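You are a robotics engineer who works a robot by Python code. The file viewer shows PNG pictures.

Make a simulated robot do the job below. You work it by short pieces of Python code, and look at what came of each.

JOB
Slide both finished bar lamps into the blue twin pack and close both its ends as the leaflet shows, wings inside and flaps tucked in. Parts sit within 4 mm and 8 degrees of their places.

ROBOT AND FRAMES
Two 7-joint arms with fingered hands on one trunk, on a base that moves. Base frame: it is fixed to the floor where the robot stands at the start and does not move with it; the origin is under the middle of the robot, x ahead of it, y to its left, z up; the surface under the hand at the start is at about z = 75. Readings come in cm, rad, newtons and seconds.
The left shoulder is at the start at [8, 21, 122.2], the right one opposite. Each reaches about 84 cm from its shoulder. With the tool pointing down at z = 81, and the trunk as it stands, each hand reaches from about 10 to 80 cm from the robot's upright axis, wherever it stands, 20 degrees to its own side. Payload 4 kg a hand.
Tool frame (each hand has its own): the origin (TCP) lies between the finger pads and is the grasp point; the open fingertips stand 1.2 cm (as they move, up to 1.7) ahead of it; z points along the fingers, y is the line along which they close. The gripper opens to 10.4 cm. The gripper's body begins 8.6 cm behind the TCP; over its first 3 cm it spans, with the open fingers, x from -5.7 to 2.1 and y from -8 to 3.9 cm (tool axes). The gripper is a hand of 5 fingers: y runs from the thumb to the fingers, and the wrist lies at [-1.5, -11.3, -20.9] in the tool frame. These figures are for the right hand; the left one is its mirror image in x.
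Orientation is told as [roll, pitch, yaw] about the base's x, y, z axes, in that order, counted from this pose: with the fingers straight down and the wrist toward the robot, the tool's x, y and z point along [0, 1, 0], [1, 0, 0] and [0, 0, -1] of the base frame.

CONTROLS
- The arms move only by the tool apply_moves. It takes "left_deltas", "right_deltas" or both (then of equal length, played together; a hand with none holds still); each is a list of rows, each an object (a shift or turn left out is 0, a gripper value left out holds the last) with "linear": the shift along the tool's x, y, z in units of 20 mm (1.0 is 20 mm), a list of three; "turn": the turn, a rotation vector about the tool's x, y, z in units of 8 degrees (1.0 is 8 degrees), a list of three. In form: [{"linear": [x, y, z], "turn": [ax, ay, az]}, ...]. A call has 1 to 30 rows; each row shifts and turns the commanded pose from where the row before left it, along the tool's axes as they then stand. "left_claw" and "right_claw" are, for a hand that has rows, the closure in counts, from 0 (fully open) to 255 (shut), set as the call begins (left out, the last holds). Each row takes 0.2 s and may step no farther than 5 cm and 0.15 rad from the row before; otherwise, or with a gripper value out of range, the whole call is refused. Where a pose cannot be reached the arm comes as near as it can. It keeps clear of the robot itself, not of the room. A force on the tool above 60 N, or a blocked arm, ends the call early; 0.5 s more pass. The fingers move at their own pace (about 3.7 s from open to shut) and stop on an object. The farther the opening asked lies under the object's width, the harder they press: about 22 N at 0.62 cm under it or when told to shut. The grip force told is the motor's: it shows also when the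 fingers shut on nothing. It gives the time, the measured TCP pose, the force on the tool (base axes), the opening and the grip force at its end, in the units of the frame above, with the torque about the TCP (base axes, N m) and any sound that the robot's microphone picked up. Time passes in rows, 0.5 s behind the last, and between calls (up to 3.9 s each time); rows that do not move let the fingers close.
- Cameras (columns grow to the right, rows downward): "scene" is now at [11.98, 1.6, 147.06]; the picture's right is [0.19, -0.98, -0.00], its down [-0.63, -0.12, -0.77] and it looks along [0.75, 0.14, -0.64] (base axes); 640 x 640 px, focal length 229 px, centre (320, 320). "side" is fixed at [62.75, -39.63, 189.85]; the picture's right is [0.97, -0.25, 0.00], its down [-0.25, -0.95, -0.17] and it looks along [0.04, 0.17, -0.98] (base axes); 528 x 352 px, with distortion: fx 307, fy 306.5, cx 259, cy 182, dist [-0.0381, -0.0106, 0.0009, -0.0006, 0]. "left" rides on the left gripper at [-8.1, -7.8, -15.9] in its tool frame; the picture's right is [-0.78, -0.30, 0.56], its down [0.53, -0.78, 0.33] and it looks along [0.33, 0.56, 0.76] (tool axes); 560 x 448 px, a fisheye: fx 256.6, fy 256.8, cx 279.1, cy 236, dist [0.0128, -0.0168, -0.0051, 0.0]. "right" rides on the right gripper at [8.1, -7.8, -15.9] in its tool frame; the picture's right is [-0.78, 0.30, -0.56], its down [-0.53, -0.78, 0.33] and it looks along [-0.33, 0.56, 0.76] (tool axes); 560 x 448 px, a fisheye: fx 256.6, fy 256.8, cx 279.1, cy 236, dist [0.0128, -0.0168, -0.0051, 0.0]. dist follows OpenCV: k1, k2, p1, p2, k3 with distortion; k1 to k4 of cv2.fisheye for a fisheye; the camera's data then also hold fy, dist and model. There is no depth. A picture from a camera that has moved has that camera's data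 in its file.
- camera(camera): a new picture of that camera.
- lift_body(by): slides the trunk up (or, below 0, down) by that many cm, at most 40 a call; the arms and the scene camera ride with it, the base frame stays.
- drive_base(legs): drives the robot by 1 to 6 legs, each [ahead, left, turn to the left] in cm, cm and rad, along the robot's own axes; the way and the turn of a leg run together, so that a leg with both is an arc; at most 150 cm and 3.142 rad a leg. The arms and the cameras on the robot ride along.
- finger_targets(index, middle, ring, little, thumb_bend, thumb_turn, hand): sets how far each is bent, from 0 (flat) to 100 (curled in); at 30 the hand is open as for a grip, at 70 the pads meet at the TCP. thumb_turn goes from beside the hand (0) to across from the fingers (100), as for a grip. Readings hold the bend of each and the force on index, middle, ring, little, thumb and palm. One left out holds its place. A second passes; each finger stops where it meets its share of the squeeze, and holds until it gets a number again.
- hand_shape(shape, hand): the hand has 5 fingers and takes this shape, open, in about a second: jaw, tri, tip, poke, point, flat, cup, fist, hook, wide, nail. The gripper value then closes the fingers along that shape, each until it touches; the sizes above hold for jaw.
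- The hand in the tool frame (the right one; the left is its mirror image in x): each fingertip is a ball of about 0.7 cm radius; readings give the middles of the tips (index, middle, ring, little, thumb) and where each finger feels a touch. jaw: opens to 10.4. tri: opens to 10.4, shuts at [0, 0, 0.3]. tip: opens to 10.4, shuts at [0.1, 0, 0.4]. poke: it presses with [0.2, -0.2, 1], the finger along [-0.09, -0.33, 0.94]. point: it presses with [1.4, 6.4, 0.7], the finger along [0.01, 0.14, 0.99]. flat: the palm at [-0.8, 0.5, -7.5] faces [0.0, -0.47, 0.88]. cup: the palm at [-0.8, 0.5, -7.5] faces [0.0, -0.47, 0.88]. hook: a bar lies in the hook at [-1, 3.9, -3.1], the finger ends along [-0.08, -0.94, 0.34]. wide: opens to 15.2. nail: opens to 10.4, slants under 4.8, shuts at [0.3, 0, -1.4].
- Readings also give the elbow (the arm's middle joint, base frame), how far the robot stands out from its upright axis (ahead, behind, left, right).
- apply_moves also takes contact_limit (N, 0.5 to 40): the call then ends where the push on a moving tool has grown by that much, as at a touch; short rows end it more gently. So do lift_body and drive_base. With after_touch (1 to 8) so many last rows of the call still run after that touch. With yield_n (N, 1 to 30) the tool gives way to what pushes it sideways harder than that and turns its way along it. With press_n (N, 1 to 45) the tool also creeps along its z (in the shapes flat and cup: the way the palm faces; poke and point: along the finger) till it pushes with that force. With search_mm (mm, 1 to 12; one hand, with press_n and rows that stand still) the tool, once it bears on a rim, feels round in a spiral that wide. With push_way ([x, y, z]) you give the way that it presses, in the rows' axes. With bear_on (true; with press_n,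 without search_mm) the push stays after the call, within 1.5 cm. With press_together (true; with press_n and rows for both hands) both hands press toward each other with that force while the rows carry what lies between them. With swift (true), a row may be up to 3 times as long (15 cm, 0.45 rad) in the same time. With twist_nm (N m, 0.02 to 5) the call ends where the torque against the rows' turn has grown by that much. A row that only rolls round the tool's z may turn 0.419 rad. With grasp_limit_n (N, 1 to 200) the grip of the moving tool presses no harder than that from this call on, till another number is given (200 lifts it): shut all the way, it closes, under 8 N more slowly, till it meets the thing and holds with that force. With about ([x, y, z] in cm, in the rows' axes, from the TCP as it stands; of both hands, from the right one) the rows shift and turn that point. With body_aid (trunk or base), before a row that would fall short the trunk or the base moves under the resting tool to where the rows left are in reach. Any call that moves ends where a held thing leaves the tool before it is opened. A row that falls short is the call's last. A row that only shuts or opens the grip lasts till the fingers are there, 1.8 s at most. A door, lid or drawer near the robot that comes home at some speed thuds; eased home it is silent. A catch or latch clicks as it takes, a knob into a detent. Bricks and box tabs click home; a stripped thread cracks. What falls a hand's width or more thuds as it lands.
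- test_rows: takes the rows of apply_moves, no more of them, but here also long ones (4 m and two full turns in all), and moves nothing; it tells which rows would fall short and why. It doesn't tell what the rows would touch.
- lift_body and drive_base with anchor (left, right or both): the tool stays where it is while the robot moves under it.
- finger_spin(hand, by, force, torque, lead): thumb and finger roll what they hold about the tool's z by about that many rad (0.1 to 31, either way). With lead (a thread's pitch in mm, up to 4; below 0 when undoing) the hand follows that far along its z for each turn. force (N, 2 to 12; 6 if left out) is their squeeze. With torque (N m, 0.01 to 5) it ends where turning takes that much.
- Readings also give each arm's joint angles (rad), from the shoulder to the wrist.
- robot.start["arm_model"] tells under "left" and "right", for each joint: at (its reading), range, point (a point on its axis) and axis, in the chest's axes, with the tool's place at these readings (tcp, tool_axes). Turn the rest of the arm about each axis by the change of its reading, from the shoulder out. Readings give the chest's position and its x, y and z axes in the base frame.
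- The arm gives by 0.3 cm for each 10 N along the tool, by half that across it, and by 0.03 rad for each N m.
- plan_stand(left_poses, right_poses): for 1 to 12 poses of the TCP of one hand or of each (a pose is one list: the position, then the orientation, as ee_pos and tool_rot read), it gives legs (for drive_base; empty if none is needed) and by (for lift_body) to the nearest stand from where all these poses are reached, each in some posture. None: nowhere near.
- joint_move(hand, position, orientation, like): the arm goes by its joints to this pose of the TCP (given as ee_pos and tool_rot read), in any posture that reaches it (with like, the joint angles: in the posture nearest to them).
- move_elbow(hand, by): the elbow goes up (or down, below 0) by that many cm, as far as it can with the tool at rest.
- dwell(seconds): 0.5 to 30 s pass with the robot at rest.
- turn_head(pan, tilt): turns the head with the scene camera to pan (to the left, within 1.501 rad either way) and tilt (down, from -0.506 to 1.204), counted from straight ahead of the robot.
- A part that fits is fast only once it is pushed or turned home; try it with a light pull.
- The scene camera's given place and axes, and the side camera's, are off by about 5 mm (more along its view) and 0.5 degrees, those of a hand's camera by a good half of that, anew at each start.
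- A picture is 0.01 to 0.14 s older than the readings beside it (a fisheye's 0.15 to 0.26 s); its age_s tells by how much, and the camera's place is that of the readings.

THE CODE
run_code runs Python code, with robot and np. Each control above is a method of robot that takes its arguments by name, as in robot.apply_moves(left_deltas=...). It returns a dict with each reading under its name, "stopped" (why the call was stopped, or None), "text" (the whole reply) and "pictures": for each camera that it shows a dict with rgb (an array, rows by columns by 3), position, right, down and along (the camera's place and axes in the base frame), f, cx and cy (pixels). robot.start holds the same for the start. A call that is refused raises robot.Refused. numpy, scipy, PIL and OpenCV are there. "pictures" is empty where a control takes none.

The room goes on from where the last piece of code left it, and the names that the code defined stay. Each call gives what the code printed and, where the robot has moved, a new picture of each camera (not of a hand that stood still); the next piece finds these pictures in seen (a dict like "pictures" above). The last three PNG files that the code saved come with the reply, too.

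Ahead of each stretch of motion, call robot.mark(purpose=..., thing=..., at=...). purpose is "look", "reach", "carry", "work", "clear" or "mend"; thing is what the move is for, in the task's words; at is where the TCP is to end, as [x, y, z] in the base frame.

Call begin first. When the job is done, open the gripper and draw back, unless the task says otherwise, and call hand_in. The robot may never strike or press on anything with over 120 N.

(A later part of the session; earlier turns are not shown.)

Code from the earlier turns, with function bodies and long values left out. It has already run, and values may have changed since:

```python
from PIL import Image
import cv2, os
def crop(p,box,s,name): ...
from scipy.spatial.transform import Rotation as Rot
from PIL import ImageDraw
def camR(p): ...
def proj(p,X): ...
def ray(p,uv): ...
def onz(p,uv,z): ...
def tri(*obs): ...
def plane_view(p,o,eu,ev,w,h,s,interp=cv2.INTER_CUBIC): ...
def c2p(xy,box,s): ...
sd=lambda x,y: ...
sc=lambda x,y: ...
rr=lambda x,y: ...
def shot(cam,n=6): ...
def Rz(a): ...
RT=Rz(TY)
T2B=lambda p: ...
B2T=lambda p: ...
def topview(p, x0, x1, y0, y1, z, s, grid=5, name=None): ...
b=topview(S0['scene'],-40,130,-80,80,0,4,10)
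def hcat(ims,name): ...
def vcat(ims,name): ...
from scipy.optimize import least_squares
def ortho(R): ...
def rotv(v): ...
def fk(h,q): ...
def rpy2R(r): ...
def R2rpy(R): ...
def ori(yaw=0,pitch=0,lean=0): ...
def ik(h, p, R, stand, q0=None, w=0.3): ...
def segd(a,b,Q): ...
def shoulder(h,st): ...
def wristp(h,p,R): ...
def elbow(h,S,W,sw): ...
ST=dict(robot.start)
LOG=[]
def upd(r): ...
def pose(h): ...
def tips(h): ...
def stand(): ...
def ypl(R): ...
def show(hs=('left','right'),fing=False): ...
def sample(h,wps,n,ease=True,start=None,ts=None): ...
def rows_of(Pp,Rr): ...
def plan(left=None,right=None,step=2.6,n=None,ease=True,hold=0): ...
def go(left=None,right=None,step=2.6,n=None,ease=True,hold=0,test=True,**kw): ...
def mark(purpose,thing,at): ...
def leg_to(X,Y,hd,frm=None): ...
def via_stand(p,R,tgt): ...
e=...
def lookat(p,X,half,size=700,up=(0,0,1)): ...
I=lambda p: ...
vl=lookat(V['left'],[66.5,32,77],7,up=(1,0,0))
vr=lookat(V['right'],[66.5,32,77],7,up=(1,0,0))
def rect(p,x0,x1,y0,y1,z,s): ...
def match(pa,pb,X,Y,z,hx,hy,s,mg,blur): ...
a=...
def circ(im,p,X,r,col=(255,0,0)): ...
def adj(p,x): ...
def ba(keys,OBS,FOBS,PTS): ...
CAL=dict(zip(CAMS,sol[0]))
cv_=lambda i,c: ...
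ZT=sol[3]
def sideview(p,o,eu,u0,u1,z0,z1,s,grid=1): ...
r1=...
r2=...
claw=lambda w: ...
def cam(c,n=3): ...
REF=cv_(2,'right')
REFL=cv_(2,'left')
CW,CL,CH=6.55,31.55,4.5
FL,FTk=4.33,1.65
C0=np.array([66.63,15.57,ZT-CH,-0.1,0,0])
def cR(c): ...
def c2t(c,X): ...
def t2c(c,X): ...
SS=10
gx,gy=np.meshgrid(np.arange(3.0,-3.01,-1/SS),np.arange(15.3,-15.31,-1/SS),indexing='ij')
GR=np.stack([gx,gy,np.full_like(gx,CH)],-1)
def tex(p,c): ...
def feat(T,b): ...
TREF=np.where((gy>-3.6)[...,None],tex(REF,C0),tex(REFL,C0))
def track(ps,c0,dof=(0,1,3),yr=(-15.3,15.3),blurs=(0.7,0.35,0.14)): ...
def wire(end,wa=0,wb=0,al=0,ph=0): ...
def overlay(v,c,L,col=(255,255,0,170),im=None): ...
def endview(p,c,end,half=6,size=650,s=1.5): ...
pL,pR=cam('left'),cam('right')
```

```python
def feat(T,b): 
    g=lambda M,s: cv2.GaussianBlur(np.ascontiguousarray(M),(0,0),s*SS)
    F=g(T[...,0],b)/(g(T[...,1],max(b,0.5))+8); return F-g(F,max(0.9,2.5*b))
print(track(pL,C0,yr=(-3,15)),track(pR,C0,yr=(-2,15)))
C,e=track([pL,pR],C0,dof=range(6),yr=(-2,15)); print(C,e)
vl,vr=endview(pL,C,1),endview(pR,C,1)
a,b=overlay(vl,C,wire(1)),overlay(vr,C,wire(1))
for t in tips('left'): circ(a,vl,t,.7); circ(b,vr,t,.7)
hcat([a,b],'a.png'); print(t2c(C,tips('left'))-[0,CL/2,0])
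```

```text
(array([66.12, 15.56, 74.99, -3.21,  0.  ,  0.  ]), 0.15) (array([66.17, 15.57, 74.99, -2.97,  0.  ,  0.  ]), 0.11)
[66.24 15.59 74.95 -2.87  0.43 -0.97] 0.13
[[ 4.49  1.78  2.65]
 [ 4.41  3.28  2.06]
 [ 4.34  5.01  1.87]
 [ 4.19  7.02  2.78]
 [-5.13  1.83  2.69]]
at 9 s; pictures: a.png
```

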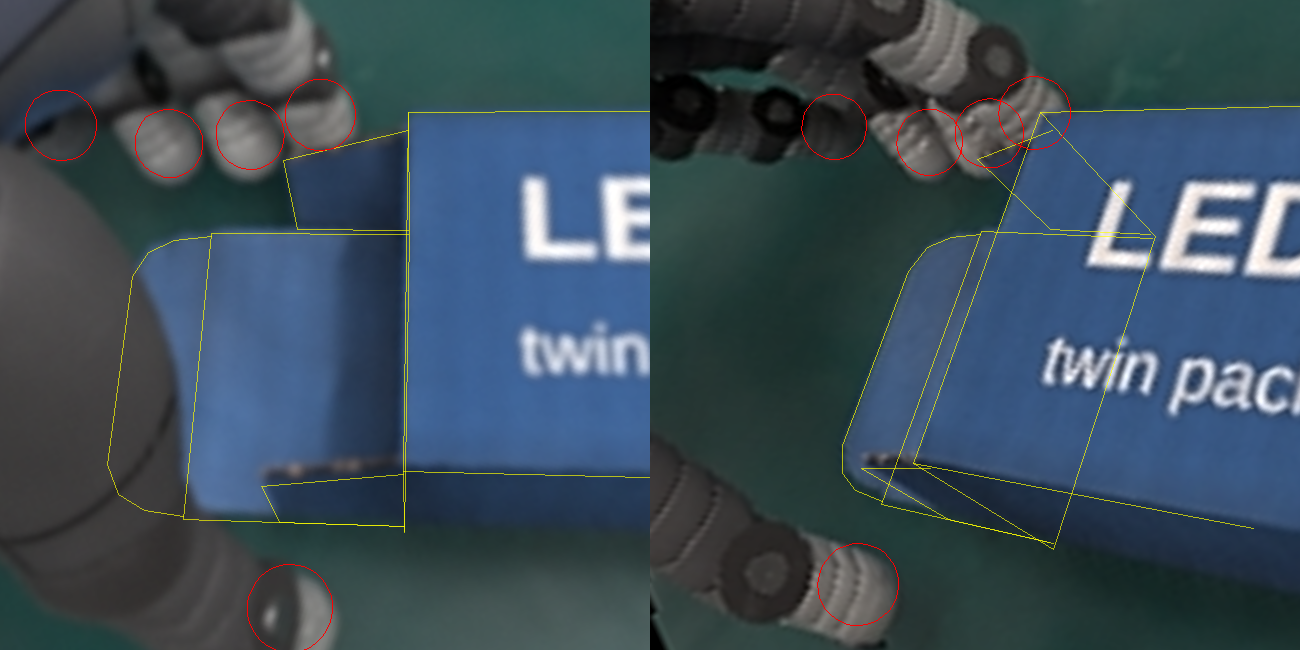

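```python
C=np.array([66.15,15.57,74.99,-3.1,0,0])
def EP(end,w,s,z,c=None): return c2t(C if c is None else c,[w,end*(CL/2+s),z])
def PE(end,X,c=None):
    q=t2c(C if c is None else c,X); q[...,1]=end*q[...,1]-CL/2; return q
print(PE(1,pose('left')[0]))
tg=EP(1,0,1.85,2.5)
mark('work','left wings',tg)
go(left=[(EP(1,0,2.1,2.55),ori(C[3],0,20)),(tg,ori(C[3],0,22))],n=11,left_claw=claw(1.9),grasp_limit_n=8); show(fing=True)
print(PE(1,tips('left')))
def check(end,wa=0,wb=0,al=0,ph=0,h='left',dof=(0,1,3),half=6,yr=None,keep=True,s=1.5):
    global C,pL,pR,vl,vr
    pL,pR=cam('left'),cam('right')
    if dof:
        c,e=track([pL,pR],C,dof=dof,yr=yr or (-2,15),blurs=(0.5,0.14)); print('carton',c,e)
        if keep and e<0.6: C=c
    vl,vr=endview(pL,C,end,half,s=s),endview(pR,C,end,half,s=s)
    a,b=overlay(vl,C,wire(end,wa,wb,al,ph)),overlay(vr,C,wire(end,wa,wb,al,ph))
    for t in tips(h): circ(a,vl,t,.7); circ(b,vr,t,.7)
    vcat([hcat([I(vl),I(vr)],'a.png'),hcat([a,b],'a.png')],'a.png'); print('tips w,s,z',PE(end,tips(h)).round(2).tolist())
check(1,65,70)
```

```text
[-0.44  2.2   2.98]
t 12.0 stopped None stand [ 27.9   22.61   0.11 122.18] []
left p [67.03 33.14 77.27] ypl [-3.21  0.11 21.89] F [ 0.67  1.67 -0.7 ] M [0. 0. 0.] w 2.7 gf 3.6 ff [1.2, 0.1, 0.0, 0.1, 0.5, 0.0] bend [55.0, 64.0, 62.0, 63.0, 60.0, 100.0]
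   q [-0.06 -0.27  0.03  1.85  0.41 -0.95 -0.03] elb [25.97 43.84 93.74] ['left_touch: [[-0.97, 2.3, 0.56], -, -, -, [-0.42, -1.4, 0.33]]']
   tips tool [[-0.59, 2.6, 0.44], [1.11, 1.61, 0.31], [2.7, 1.74, 0.06], [4.28, 1.84, -1.2], [-0.02, -1.74, 0.28]]
   tips T [[69.59, 32.29, 77.09], [68.69, 33.97, 76.57], [68.91, 35.53, 76.21], [69.11, 37.45, 76.79], [65.29, 33.12, 77.01]]
right p [66.43 12.93 78.05] ypl [  0.06  -0.11 -11.92] F [-0.15 -0.75  0.7 ] M [0.01 0.02 0.05] w 5.79 gf 8.8 ff [4.4, 1.9, 1.8, 1.4, 9.9, 0.0] bend [48.0, 48.0, 49.0, 52.0, 48.0, 100.0]
   q [-0.18 -0.27 -0.09  1.93 -0.02 -0.98  0.33] elb [26.25 -0.42 93.89] ['right_touch: [[0.56, 2.99, 0.35], [-1.09, 3.06, 0.43], [-2.8, 2.89, 0.1], [-4.26, 2.82, -1.22], [0.01, -3.54, 0.28]]']
   tips tool [[0.64, 3.56, 0.33], [-1.08, 3.51, 0.36], [-2.7, 3.41, 0.01], [-4.29, 3.35, -1.21], [-0.08, -4.03, 0.3]]
   tips T [[69.99, 13.63, 77.85], [69.94, 11.95, 77.47], [69.84, 10.29, 77.48], [69.79, 8.48, 78.34], [62.4, 12.91, 77.75]]
[[ 2.53  1.1   2.1 ]
 [ 1.54  2.73  1.58]
 [ 1.67  4.3   1.22]
 [ 1.78  6.24  1.8 ]
 [-1.81  1.7   2.02]]
carton [66.02 15.51 74.99 -1.98  0.    0.  ] 0.22
tips w,s,z [[2.98, 1.12, 2.1], [2.03, 2.76, 1.58], [2.19, 4.33, 1.22], [2.33, 6.26, 1.8], [-1.34, 1.8, 2.02]]
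at 12 s; pictures: scene, left, side, a.png
```

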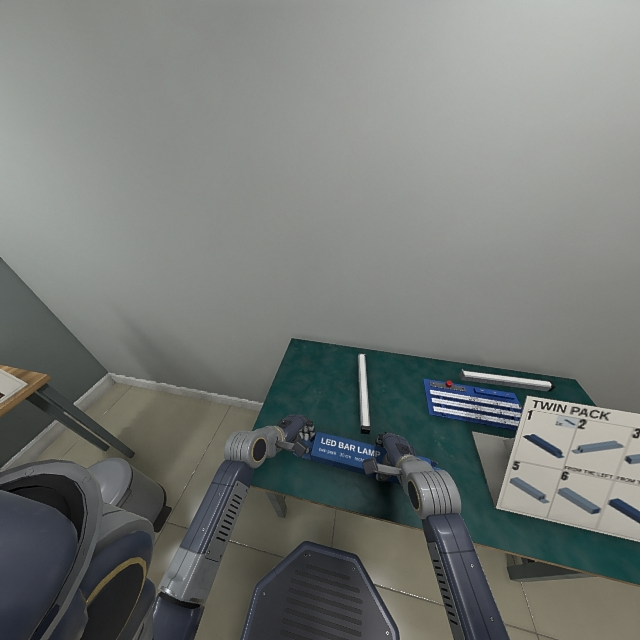

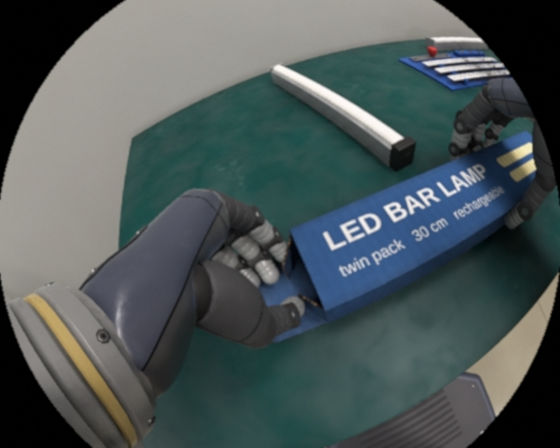

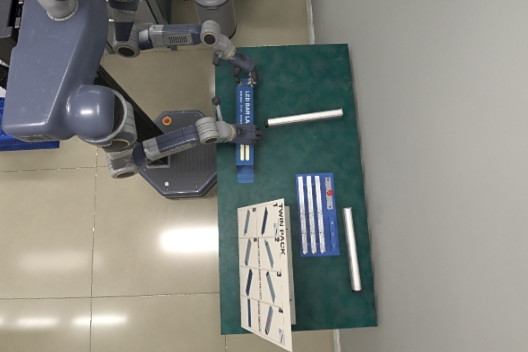

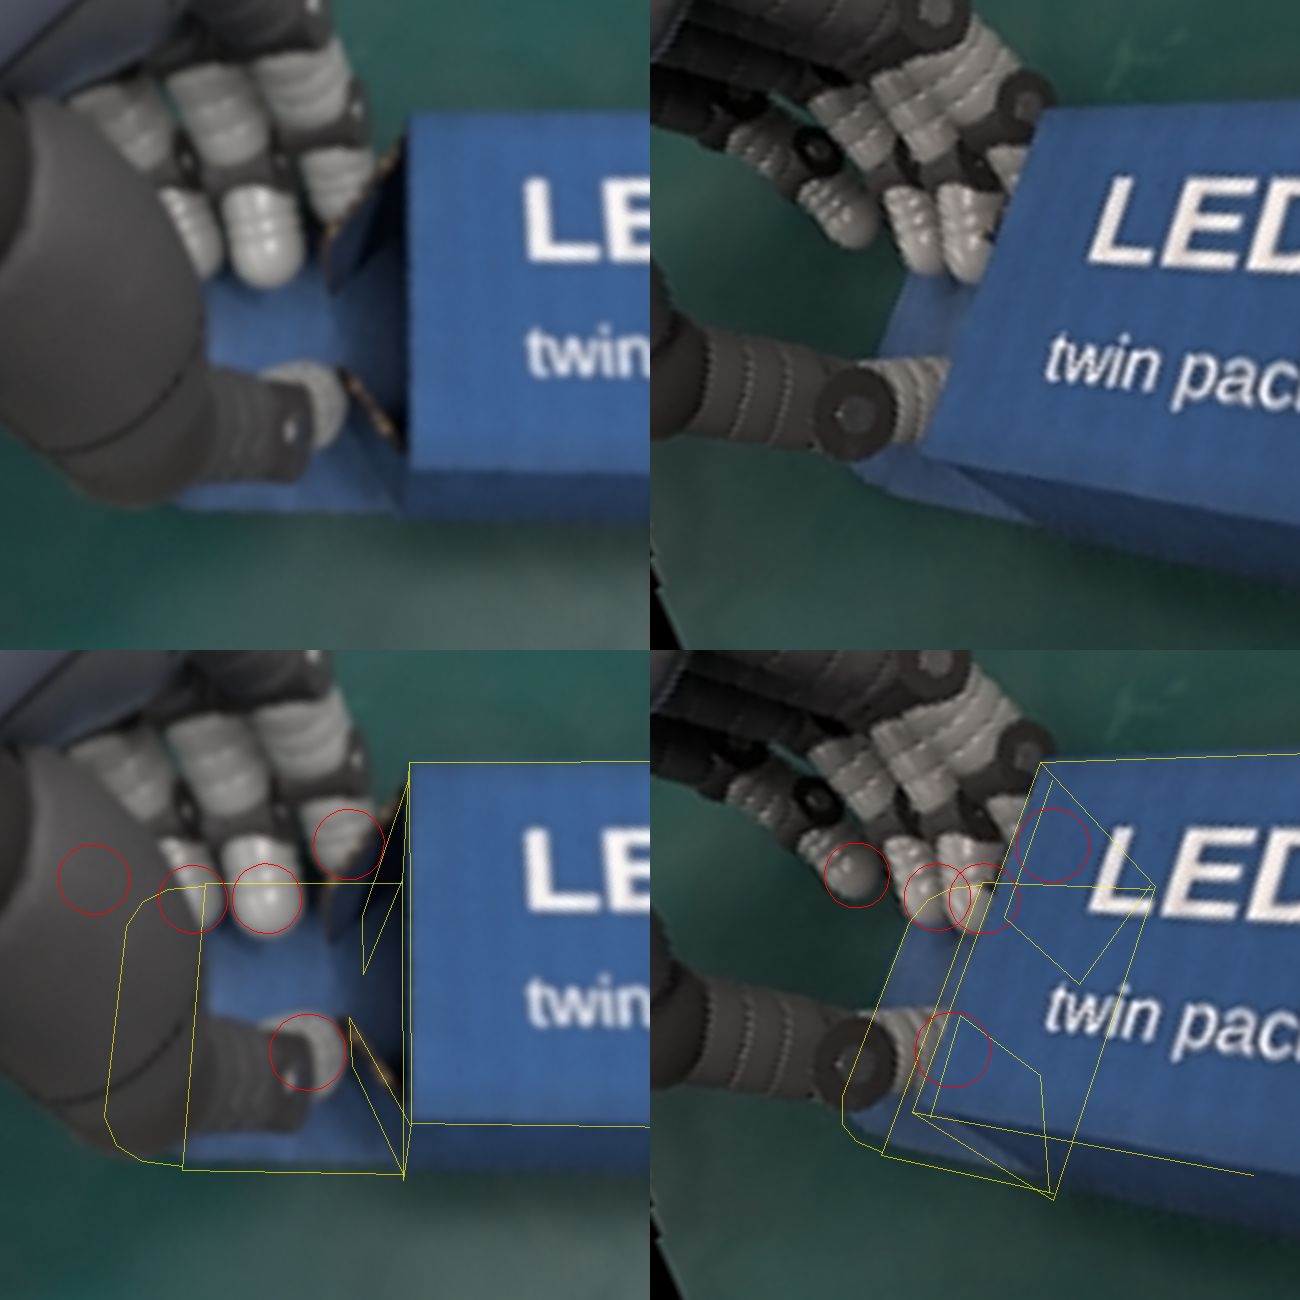

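```python
def tipsnow(h):
    r=robot.test_rows(**{h+'_deltas':[{'linear':[0,0,0]}]})
    return B2T(np.array(r[h+' fingertips at the last pose, as now bent (base frame)']))
print(PE(1,tipsnow('left')))
```

```text
[[ 2.95  1.11  2.21]
 [ 1.93  2.72  1.71]
 [ 2.16  4.32  1.41]
 [ 2.41  6.23  1.91]
 [-1.25  1.83  2.21]]
at 12 s; pictures: scene, side
```

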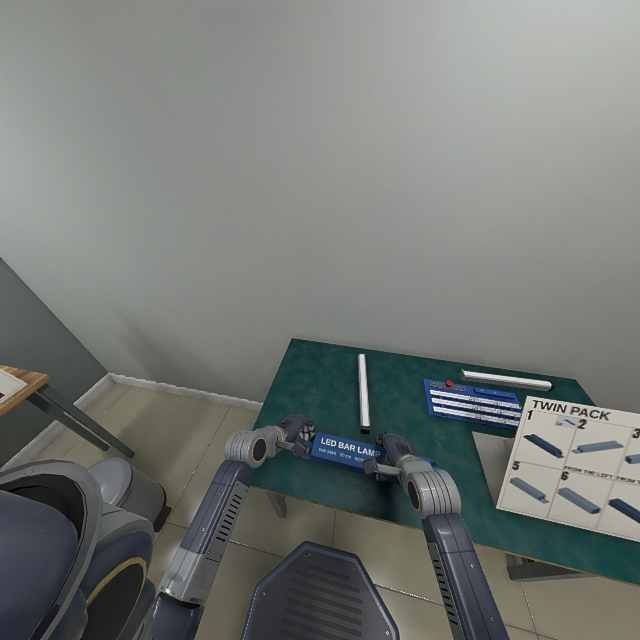

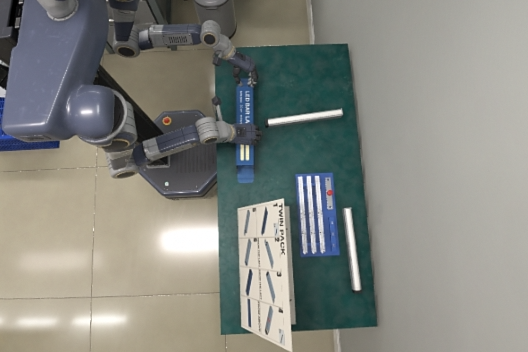

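```python
tg=EP(1,-0.05,0.9,2.45)
mark('work','left wings',tg)
go(left=[(EP(1,-0.1,1.65,2.45),ori(C[3]+7,0,23)),(tg,ori(C[3]+9,0,24))],n=8,left_claw=claw(1.4),contact_limit=6); show(fing=True)
check(1,100,100)
```

```text
t 14.1 stopped None stand [ 27.9   22.61   0.11 122.18] []
left p [66.66 32.18 77.51] ypl [ 6.88  0.11 24.18] F [0.15 0.75 0.4 ] M [ 0.02 -0.02  0.01] w 1.95 gf 3.2 ff [0.7, 0.0, 0.0, 0.0, 0.4, 0.0] bend [60.0, 67.0, 65.0, 65.0, 64.0, 100.0]
   q [-0.02 -0.34 -0.09  1.89  0.23 -0.83  0.27] elb [24.   43.64 94.51] ['left_touch: [[-0.97, 2.12, 1.12], -, -, -, [-0.54, -1.23, 0.65]]']
   tips tool [[-0.62, 2.07, 0.41], [1.07, 1.3, 0.38], [2.64, 1.46, -0.01], [4.31, 1.62, -1.19], [0.03, -1.06, 0.05]]
   tips T [[68.8, 31.7, 77.39], [67.85, 33.15, 76.73], [67.82, 34.75, 76.44], [67.74, 36.76, 76.83], [65.61, 32.06, 77.45]]
right p [66.42 12.92 78.04] ypl [  0.06  -0.11 -11.92] F [-0.42 -0.91  0.1 ] M [ 0.07 -0.04  0.07] w 5.79 gf 8.9 ff [4.7, 2.0, 1.4, 1.2, 9.6, 0.0] bend [48.0, 48.0, 49.0, 52.0, 48.0, 99.0]
   q [-0.18 -0.27 -0.09  1.93 -0.02 -0.98  0.33] elb [26.25 -0.42 93.89] ['right_touch: [[0.64, 2.95, 0.43], [-1.1, 2.91, 0.37], [-2.82, 2.99, 0.14], [-4.2, 2.83, -1.18], [0.06, -3.54, 0.29]]']
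   tips tool [[0.64, 3.56, 0.33], [-1.08, 3.51, 0.36], [-2.7, 3.41, 0.01], [-4.24, 3.3, -1.31], [0.06, -3.97, 0.24]]
   tips T [[69.98, 13.62, 77.84], [69.93, 11.94, 77.46], [69.83, 10.28, 77.47], [69.73, 8.5, 78.44], [62.45, 13.02, 77.83]]
carton [66.12 15.47 74.99 -2.33  0.    0.  ] 0.27
tips w,s,z [[2.02, 0.55, 2.4], [1.02, 1.96, 1.74], [0.92, 3.56, 1.45], [0.75, 5.56, 1.84], [-1.19, 0.78, 2.46]]
at 14 s; pictures: scene, left, side, a.png
```

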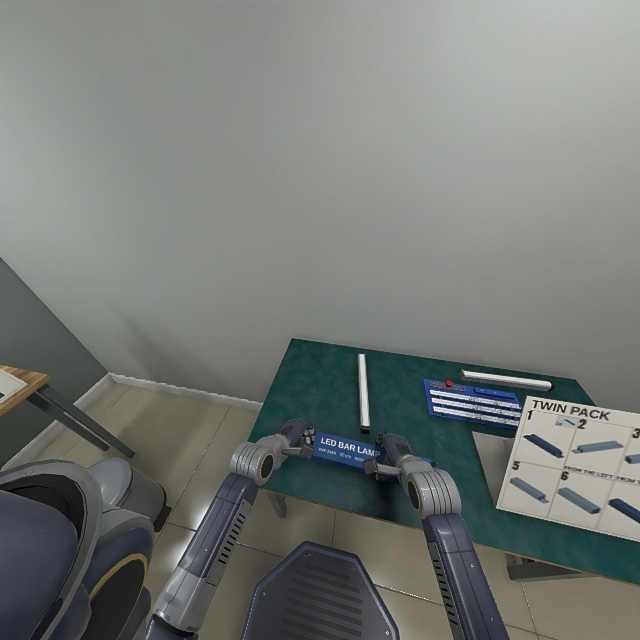

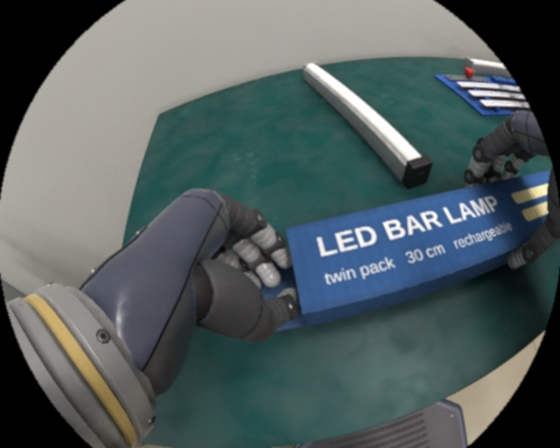

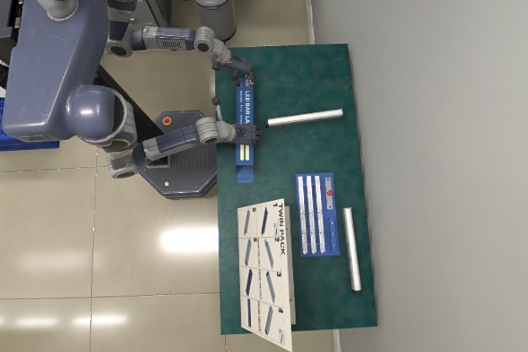

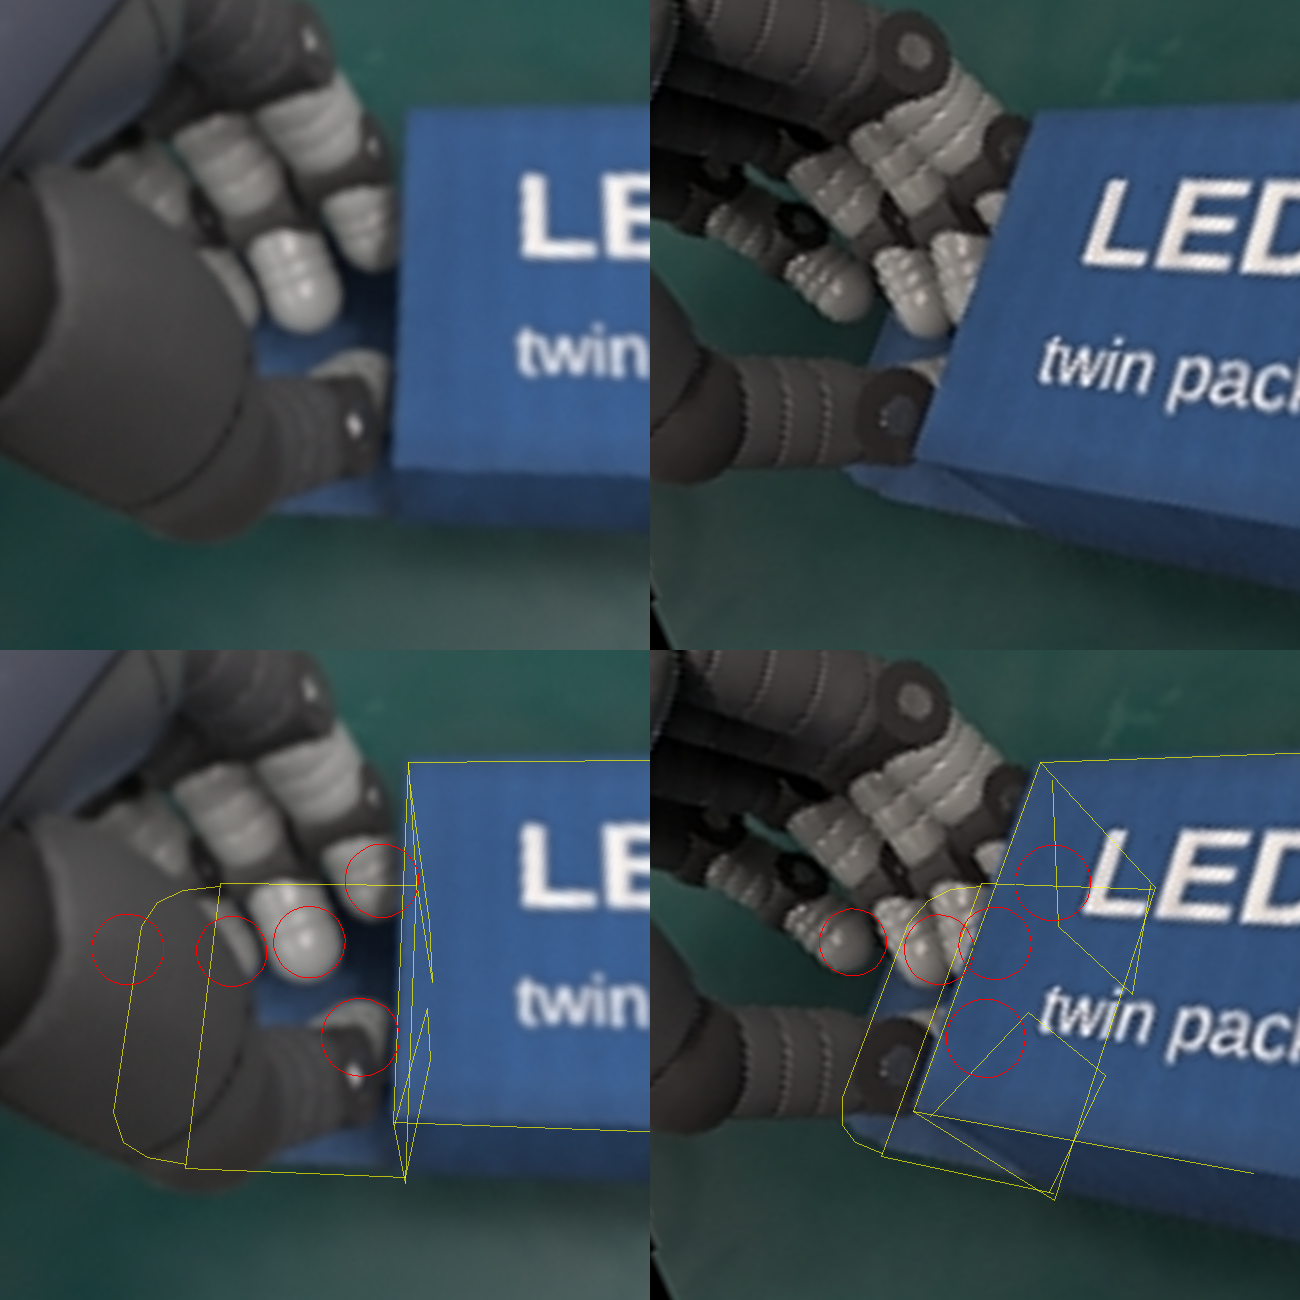

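```python
tg=EP(1,-0.8,6.5,4.0)
mark('reach','left flap',tg)
go(left=[(EP(1,-0.05,3,2.9),ori(C[3]+6,0,22)),(tg,ori(C[3]-3,0,18))],n=5); show(fing=True)
check(1,80,80)
topview(pL,50,60,0,45,74.97,28,1,'b.png')
```

```text
t 15.3 stopped stopped in row 4 (left hand): the held thing left the tool; the commanded pose is now the measured one stand [ 27.9   22.61   0.11 122.18] []
left p [66.46 36.83 78.68] ypl [-2.81 -0.17 19.31] F [ 0.44 -0.62 -0.8 ] M [0.01 0.01 0.03] w 1.5 gf 0.2 ff [0.1, 0.0, 0.0, 0.0, 0.0, 0.1] bend [63.0, 65.0, 65.0, 65.0, 64.0, 100.0]
   q [-0.03 -0.28  0.11  1.92  0.43 -1.04 -0.11] elb [25.9  43.45 93.94] []
   tips tool [[-0.61, 1.58, 0.37], [1.14, 1.35, 0.41], [2.64, 1.46, -0.01], [4.31, 1.62, -1.19], [0.02, -1.54, 0.26]]
   tips T [[68.0, 36.06, 78.53], [67.85, 37.71, 77.91], [68.04, 39.26, 77.81], [68.29, 41.21, 78.37], [64.92, 36.84, 78.43]]
right p [66.44 12.96 78.04] ypl [ -0.06  -0.11 -11.92] F [ 0.2   0.04 -1.2 ] M [0.01 0.02 0.  ] w 5.78 gf 9.5 ff [5.0, 1.8, 1.8, 0.7, 9.2, 0.0] bend [48.0, 49.0, 50.0, 52.0, 49.0, 99.0]
   q [-0.18 -0.27 -0.09  1.93 -0.02 -0.98  0.34] elb [26.25 -0.42 93.89] ['right_touch: [[0.62, 3.07, 0.39], [-1.17, 2.84, 0.41], [-2.69, 2.81, 0.06], [-4.3, 2.71, -1.23], [0.1, -3.5, 0.26]]']
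   tips tool [[0.64, 3.56, 0.33], [-1.08, 3.51, 0.36], [-2.72, 3.4, -0.05], [-4.28, 3.4, -1.2], [0.24, -3.93, 0.34]]
   tips T [[70.0, 13.65, 77.84], [69.95, 11.98, 77.46], [69.84, 10.29, 77.52], [69.84, 8.52, 78.32], [62.51, 13.27, 77.76]]
carton [66.08 15.68 74.99 -3.46  0.    0.  ] 0.54
tips w,s,z [[0.69, 4.69, 3.54], [0.43, 6.32, 2.92], [0.53, 7.88, 2.82], [0.67, 9.85, 3.38], [-2.44, 5.28, 3.44]]
at 15 s; pictures: scene, left, side, a.png, b.png
```

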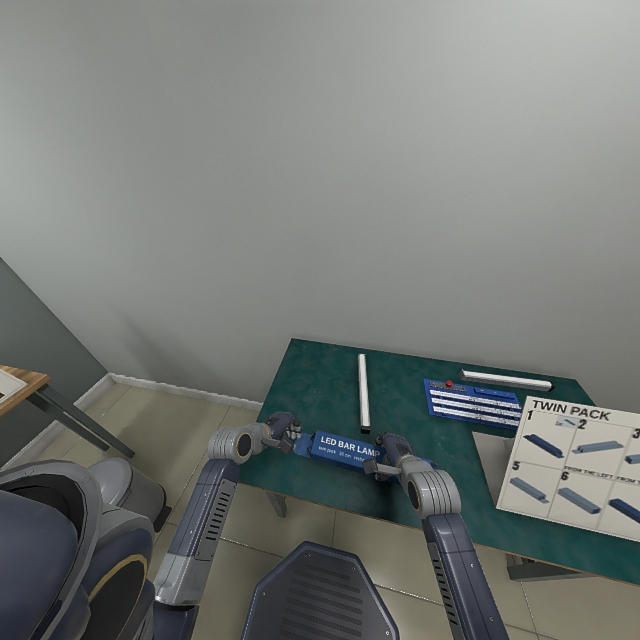

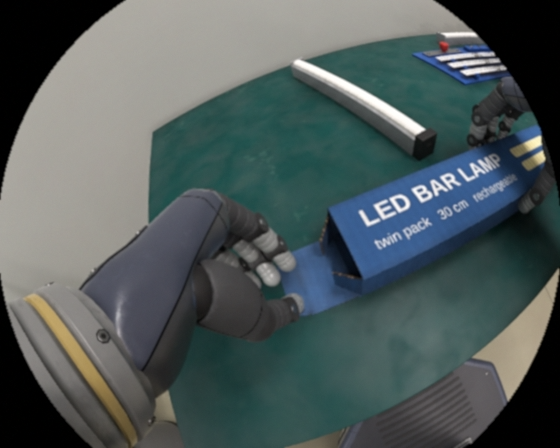

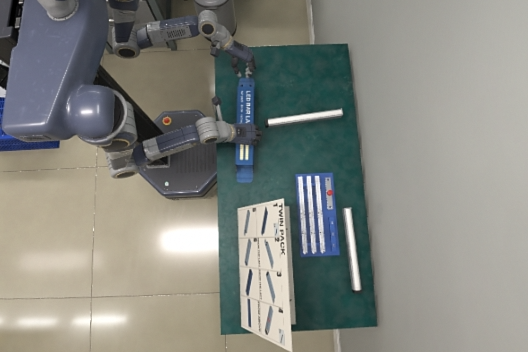

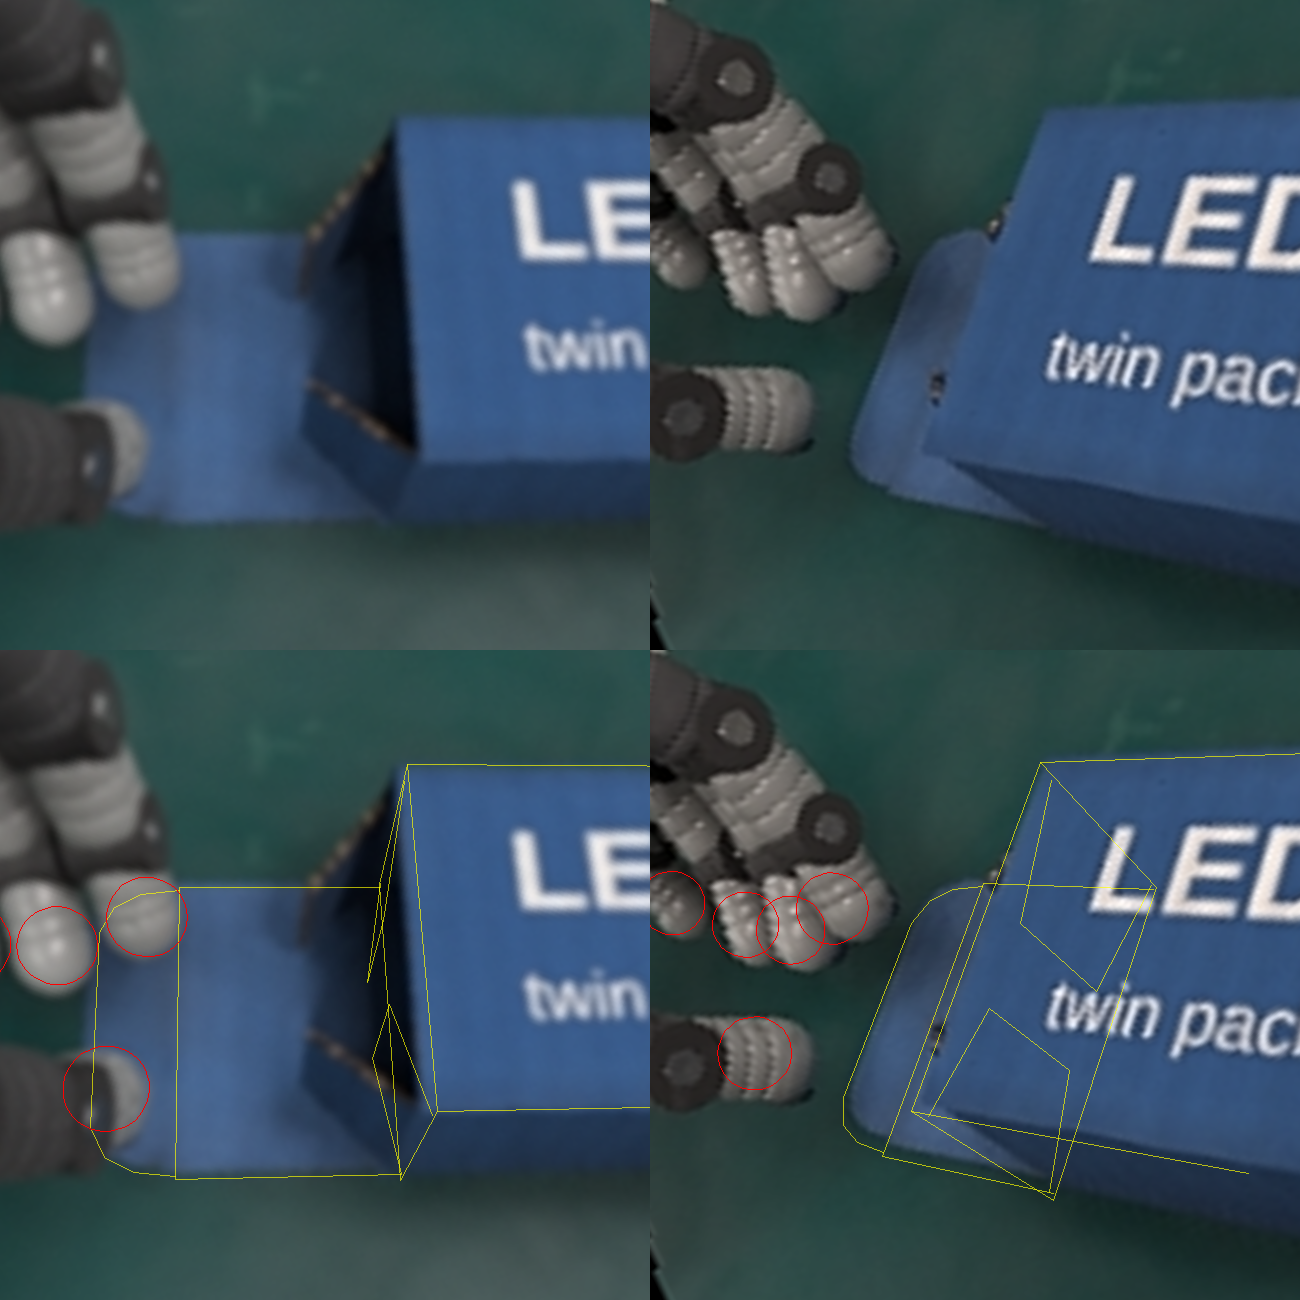

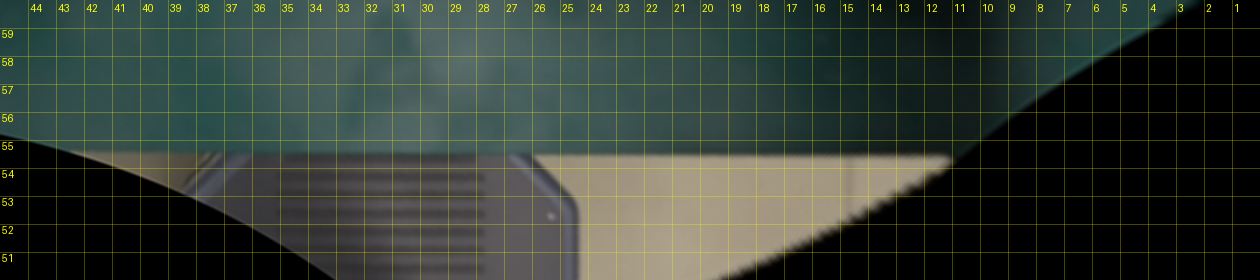

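```python
def toolview(p,pos,R,x,y0,y1,z0,z1,s):
    im=Image.fromarray(plane_view(p,T2B(pos+R@[x,y0,z0]),T2B(R[:,1]),T2B(R[:,2]),y1-y0,z1-z0,s)); d=ImageDraw.Draw(im,'RGBA')
    for z in np.arange(z0,z1): d.line([(0,(z-z0)*s),(im.width,(z-z0)*s)],fill=(255,255,0,60)); d.text((2,(z-z0)*s),f'{z:g}',fill=(255,255,0,255))
    for u in np.arange(y0,y1): d.line([((u-y0)*s,0),((u-y0)*s,im.height)],fill=(255,255,0,60)); d.text(((u-y0)*s+2,2),f'{u:g}',fill=(255,255,0,255))
    return im
def gam(p,g=0.6):
    q=dict(p); q['rgb']=255*(np.asarray(p['rgb'],float)/255)**g; return q
pL,pR=cam('left'),cam('right')
print(track(pL,C,yr=(-2,15)),track(pR,C,yr=(-2,15)))
p,R=pose('left')
raw=robot.camera(camera='left')['pictures']['left']; print(R.T@(B2T(raw['position'])-p), tipsnow('left')-tips('left'))
l2=LOG[1]; p2,R2=B2T(l2['left_ee_pos']),RT.T@rpy2R(l2['left_tool_rot'])
hcat([toolview(gam(pR),p,R,-0.6,-8,8,-11,3,42),toolview(gam(REF),p2,R2,-0.6,-8,8,-11,3,42)],'a.png')
v=endview(pL,track(pL,C,yr=(-2,15))[0],1,4.5,650); cc=track(pL,C,yr=(-2,15))[0]
hcat([I(gam(v)),overlay(gam(v),cc,wire(1,40,42))],'b.png')
```

```text
(array([65.96, 15.89, 74.99, -3.66,  0.  ,  0.  ]), 0.18) (array([66.15, 15.61, 74.99, -3.37,  0.  ,  0.  ]), 0.07)
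[ -8.13  -7.89 -15.87] [[ 0.02  0.09 -0.13]
 [ 0.04  0.05 -0.01]
 [-0.06  0.05 -0.11]
 [-0.01  0.   -0.07]
 [ 0.   -0.02 -0.03]]
at 15 s; pictures: scene, side, a.png, b.png
```

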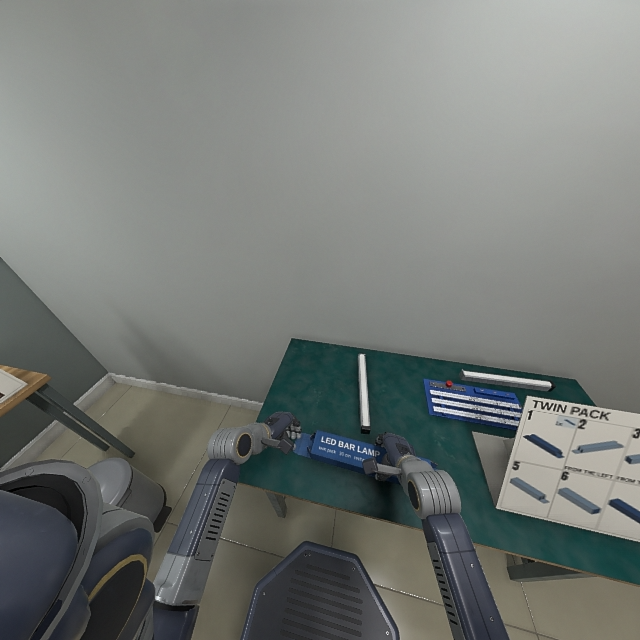

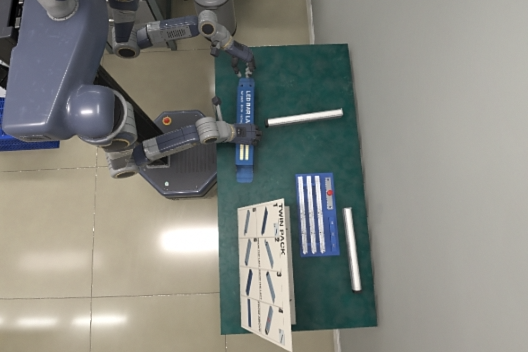

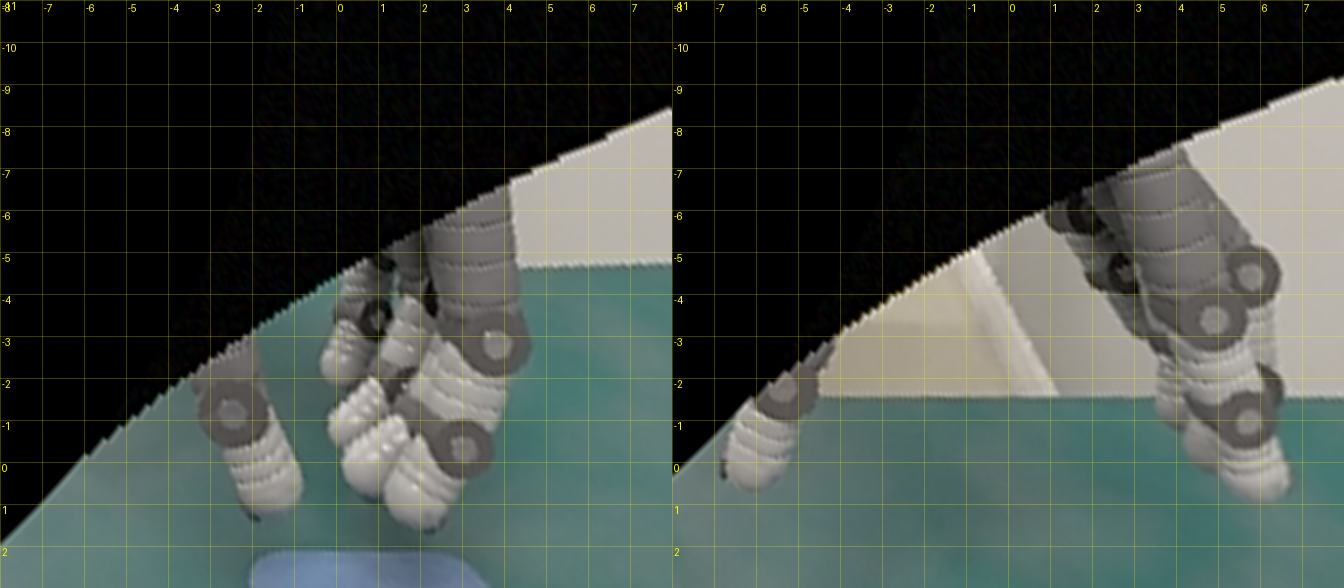

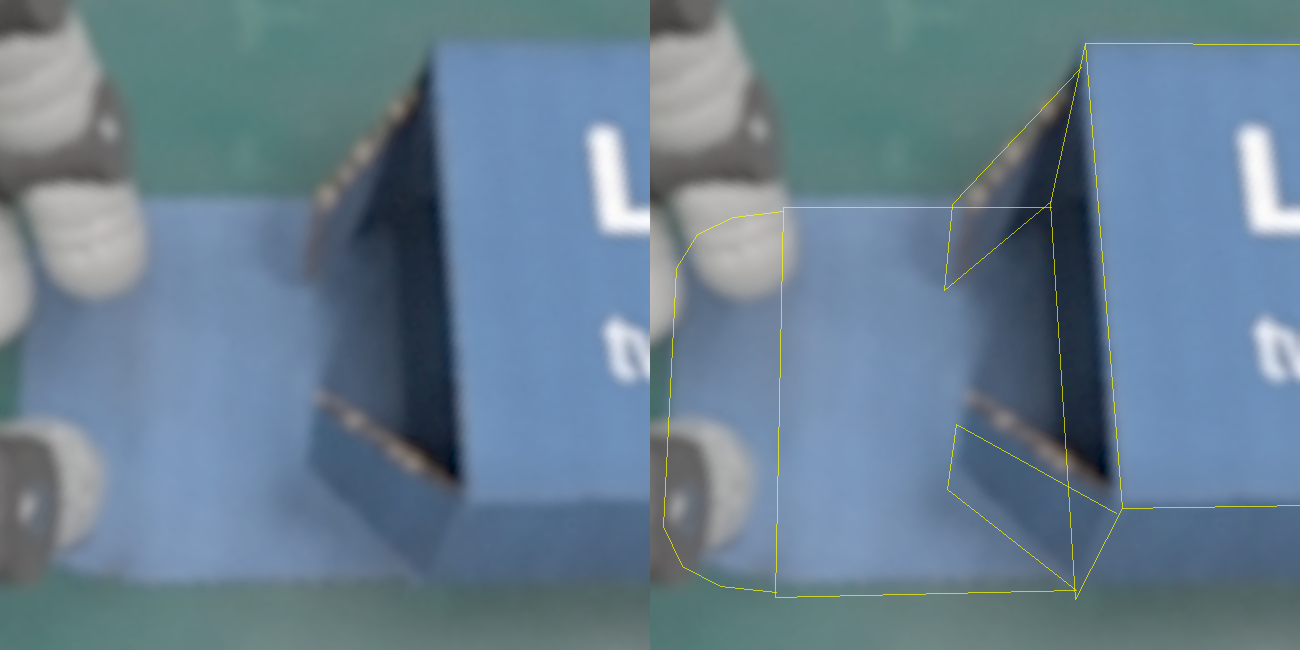

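```python
C=track(pR,C,yr=(-2,15))[0]
def sm(u,a=0,b=1):
    u=np.clip((u-a)/(b-a),0,1); return 3*u*u-2*u**3
def slerp(A,B,u): return A@rotv(u*Rot.from_matrix(A.T@B).as_rotvec())
def rows_f(f,n):
    Q=[f(i/n) for i in range(n+1)]; return rows_of([q[0] for q in Q],[q[1] for q in Q])
def FP(end,s,z,pitch=45,w=0,lean=4,c=None,ref=None):
    c=C if c is None else c
    R=ori(c[3]-90*end,pitch,lean*end); ref=np.array([1.1*end,1.45,0.4]) if ref is None else np.asarray(ref)
    return EP(end,w,s,z,c)-R@ref,R
Ca=C.copy(); Cb=np.array([55.6+CL/2*np.sin(np.radians(42)),25.5-CL/2*np.cos(np.radians(42)),Ca[2],42,0,0])
def inC(c,pr): return t2c(c,pr[0]),cR(c).T@pr[1]
def outC(c,pr): return c2t(c,pr[0]),cR(c)@pr[1]
gR=inC(Ca,pose('right')); l0=inC(Ca,pose('left')); l1=inC(Cb,FP(1,5.5,1.35,c=Cb))
def cu(u):
    c=Ca+(Cb-Ca)*sm(u,0.03,0.82); c[2]+=0.6*(sm(u,0,0.15)-sm(u,0.75,1)); return c
fR=lambda u: outC(cu(u),gR)
def fL(u):
    k=sm(u,0,0.85); p=l0[0]+(l1[0]-l0[0])*k; p[2]=l0[0][2]+0.6*sm(u,0,0.3)+(l1[0][2]-l0[0][2]-0.6)*sm(u,0.68,1)
    return outC(cu(u),(p,slerp(l0[1],l1[1],k)))
a=dict(left_deltas=rows_f(fL,20),right_deltas=rows_f(fR,20))
print(max(np.linalg.norm(r['turn'])*np.radians(8) for r in a['left_deltas']))
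for u in np.linspace(0,1,11):
    p,R=fL(u); t=p+np.array(ST['left_fingertips'])@R.T; print(round(u,1),t[4],PE(1,t,cu(u))[[0,2,4]].round(1).tolist())
t=robot.test_rows(**a)['text']; print(t)
```

```text
0.09179461493127802
0.0 [64.92 36.84 78.43] [[0.6, 4.8, 3.5], [0.5, 7.9, 2.8], [-2.5, 5.4, 3.4]]
0.1 [64.55 36.91 78.99] [[0.6, 4.7, 3.8], [0.6, 7.9, 3.0], [-2.5, 5.5, 3.6]]
0.2 [62.94 36.89 79.3 ] [[0.5, 4.7, 4.2], [1.0, 7.8, 3.3], [-2.5, 5.8, 3.7]]
0.3 [60.42 36.55 79.27] [[0.2, 4.6, 4.6], [1.5, 7.5, 3.6], [-2.3, 6.3, 3.7]]
0.4 [57.46 35.7  79.06] [[-0.2, 4.6, 4.8], [1.8, 7.1, 3.9], [-2.1, 6.8, 3.5]]
0.5 [54.54 34.34 78.87] [[-0.7, 4.8, 5.0], [2.0, 6.6, 4.3], [-1.8, 7.2, 3.3]]
0.6 [52.07 32.72 78.73] [[-1.1, 5.0, 5.1], [1.9, 6.2, 4.7], [-1.5, 7.5, 3.1]]
0.7 [50.37 31.29 78.6 ] [[-1.5, 5.3, 5.1], [1.7, 5.9, 4.9], [-1.2, 7.7, 3.0]]
0.8 [49.63 30.56 77.4 ] [[-1.7, 5.5, 4.0], [1.6, 5.7, 4.0], [-1.1, 7.8, 1.9]]
0.9 [49.61 30.56 75.43] [[-1.7, 5.5, 2.4], [1.6, 5.7, 2.4], [-1.1, 7.8, 0.2]]
1.0 [49.61 30.56 74.38] [[-1.7, 5.5, 1.5], [1.6, 5.7, 1.6], [-1.1, 7.8, -0.6]]
every row is in reach
left fingertips at the last pose, as now bent (base frame): [[55.4, 17.4, 76.5], [56.9, 18.3, 76.3], [58.2, 19.3, 76.5], [59.3, 20.7, 77.4], [54.8, 19.7, 74.4]]
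right fingertips at the last pose, as now bent (base frame): [[71.8, 0.3, 77.9], [72.7, -1.0, 77.5], [73.5, -2.5, 77.6], [74.5, -4.1, 78.5], [65.8, -4.1, 77.9]]
at 15 s; pictures: scene, side
```

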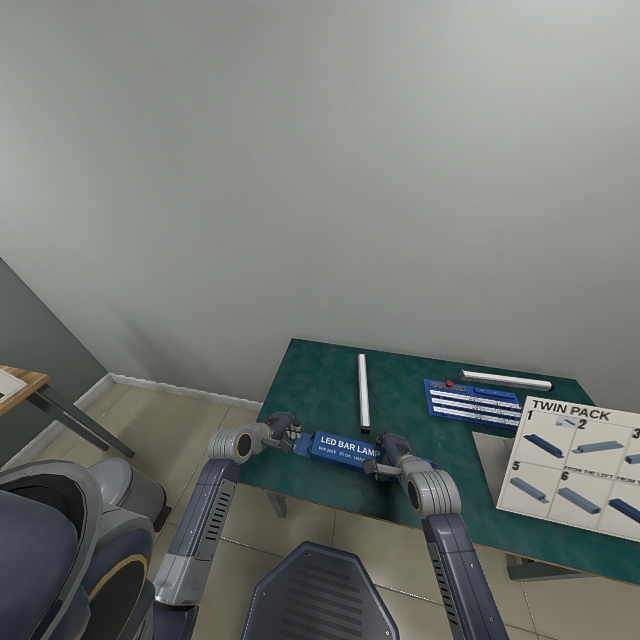

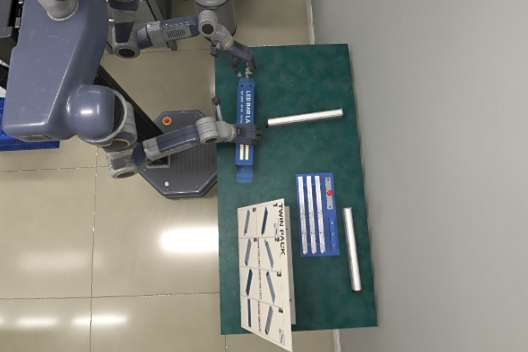

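```python
mark('reach','left flap',fL(1)[0])
upd(robot.apply_moves(**a)); show(fing=True)
C=Cb.copy()
def check(end,wa=0,wb=0,al=0,ph=0,h=None,dof=(0,1,3),half=6,yr=None,s=2.5,g=0.75):
    global C,pL,pR,vl,vr,CO
    h=h or ('left' if end==1 else 'right')
    pL,pR=cam('left'),cam('right'); yr=yr or ((-2,15) if end==1 else (-15,2))
    cs={}
    for n,p in(('left',pL),('right',pR)):
        c,e=track(p,C,dof=dof,yr=yr) if dof else (C,0); print(n,'carton',c,e); cs[n]=c if e<0.7 else C
    C=cs[h]; CO=cs['right' if h=='left' else 'left']
    vl,vr=gam(endview(pL,cs['left'],end,half,s=s),g),gam(endview(pR,cs['right'],end,half,s=s),g)
    a,b=overlay(vl,cs['left'],wire(end,wa,wb,al,ph)),overlay(vr,cs['right'],wire(end,wa,wb,al,ph))
    for t in tips(h): circ(a,vl,t,.7); circ(b,vr,t,.7)
    vcat([hcat([I(vl),I(vr)],'a.png'),hcat([a,b],'a.png')],'a.png'); print('tips w,s,z',PE(end,tips(h)).round(2).tolist())
check(1,48,48)
```

```text
t 19.9 stopped None stand [ 27.9   22.61   0.11 122.18] []
left p [50.14 29.7  75.56] ypl [-47.9   45.09   4.24] F [ 0.78  0.16 -0.5 ] M [0.02 0.01 0.03] w 1.39 gf 0.1 ff [0.1, 0.0, 0.0, 0.1, 0.0, 0.1] bend [65.0, 65.0, 65.0, 65.0, 64.0, 100.0]
   q [ 0.07 -0.72  0.19  1.54  1.87 -1.23 -2.25] elb [ 14.87  41.52 100.96] []
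   tips tool [[-0.62, 1.39, 0.36], [1.14, 1.35, 0.41], [2.64, 1.46, -0.01], [4.31, 1.62, -1.19], [0.02, -1.54, 0.26]]
   tips T [[50.46, 28.37, 76.32], [51.83, 29.47, 76.17], [52.87, 30.6, 76.46], [53.75, 32.25, 77.32], [49.53, 30.37, 74.29]]
right p [68.22 12.07 78.19] ypl [ 45.32  -0.06 -11.92] F [ 0.18  0.14 -0.8 ] M [ 0.04 -0.02 -0.03] w 5.78 gf 8.9 ff [4.8, 2.0, 1.8, 1.0, 9.7, 0.1] bend [48.0, 49.0, 50.0, 52.0, 48.0, 99.0]
   q [-0.13  0.03  0.18  1.69  0.59 -1.41 -0.78] elb [35.06  1.84 92.38] ['right_touch: [[0.6, 3.0, 0.41], [-1.02, 2.95, 0.4], [-2.66, 2.93, 0.02], [-4.34, 2.76, -1.25], [0.03, -3.46, 0.31]]']
   tips tool [[0.64, 3.56, 0.33], [-1.08, 3.51, 0.36], [-2.72, 3.4, -0.05], [-4.27, 3.32, -1.2], [0.15, -4.02, 0.33]]
   tips T [[70.23, 15.09, 78.0], [71.38, 13.87, 77.61], [72.51, 12.61, 77.67], [73.7, 11.32, 78.48], [65.24, 9.36, 77.9]]
left carton [66.34 14.09 74.99 44.32  0.    0.  ] 1.04
right carton [66.26 13.64 74.99 42.46  0.    0.  ] 0.08
tips w,s,z [[-1.89, 5.57, 1.33], [-0.14, 5.48, 1.18], [1.38, 5.62, 1.47], [3.14, 6.25, 2.33], [-1.25, 7.68, -0.7]]
at 20 s; pictures: scene, right, left, side, a.png
```

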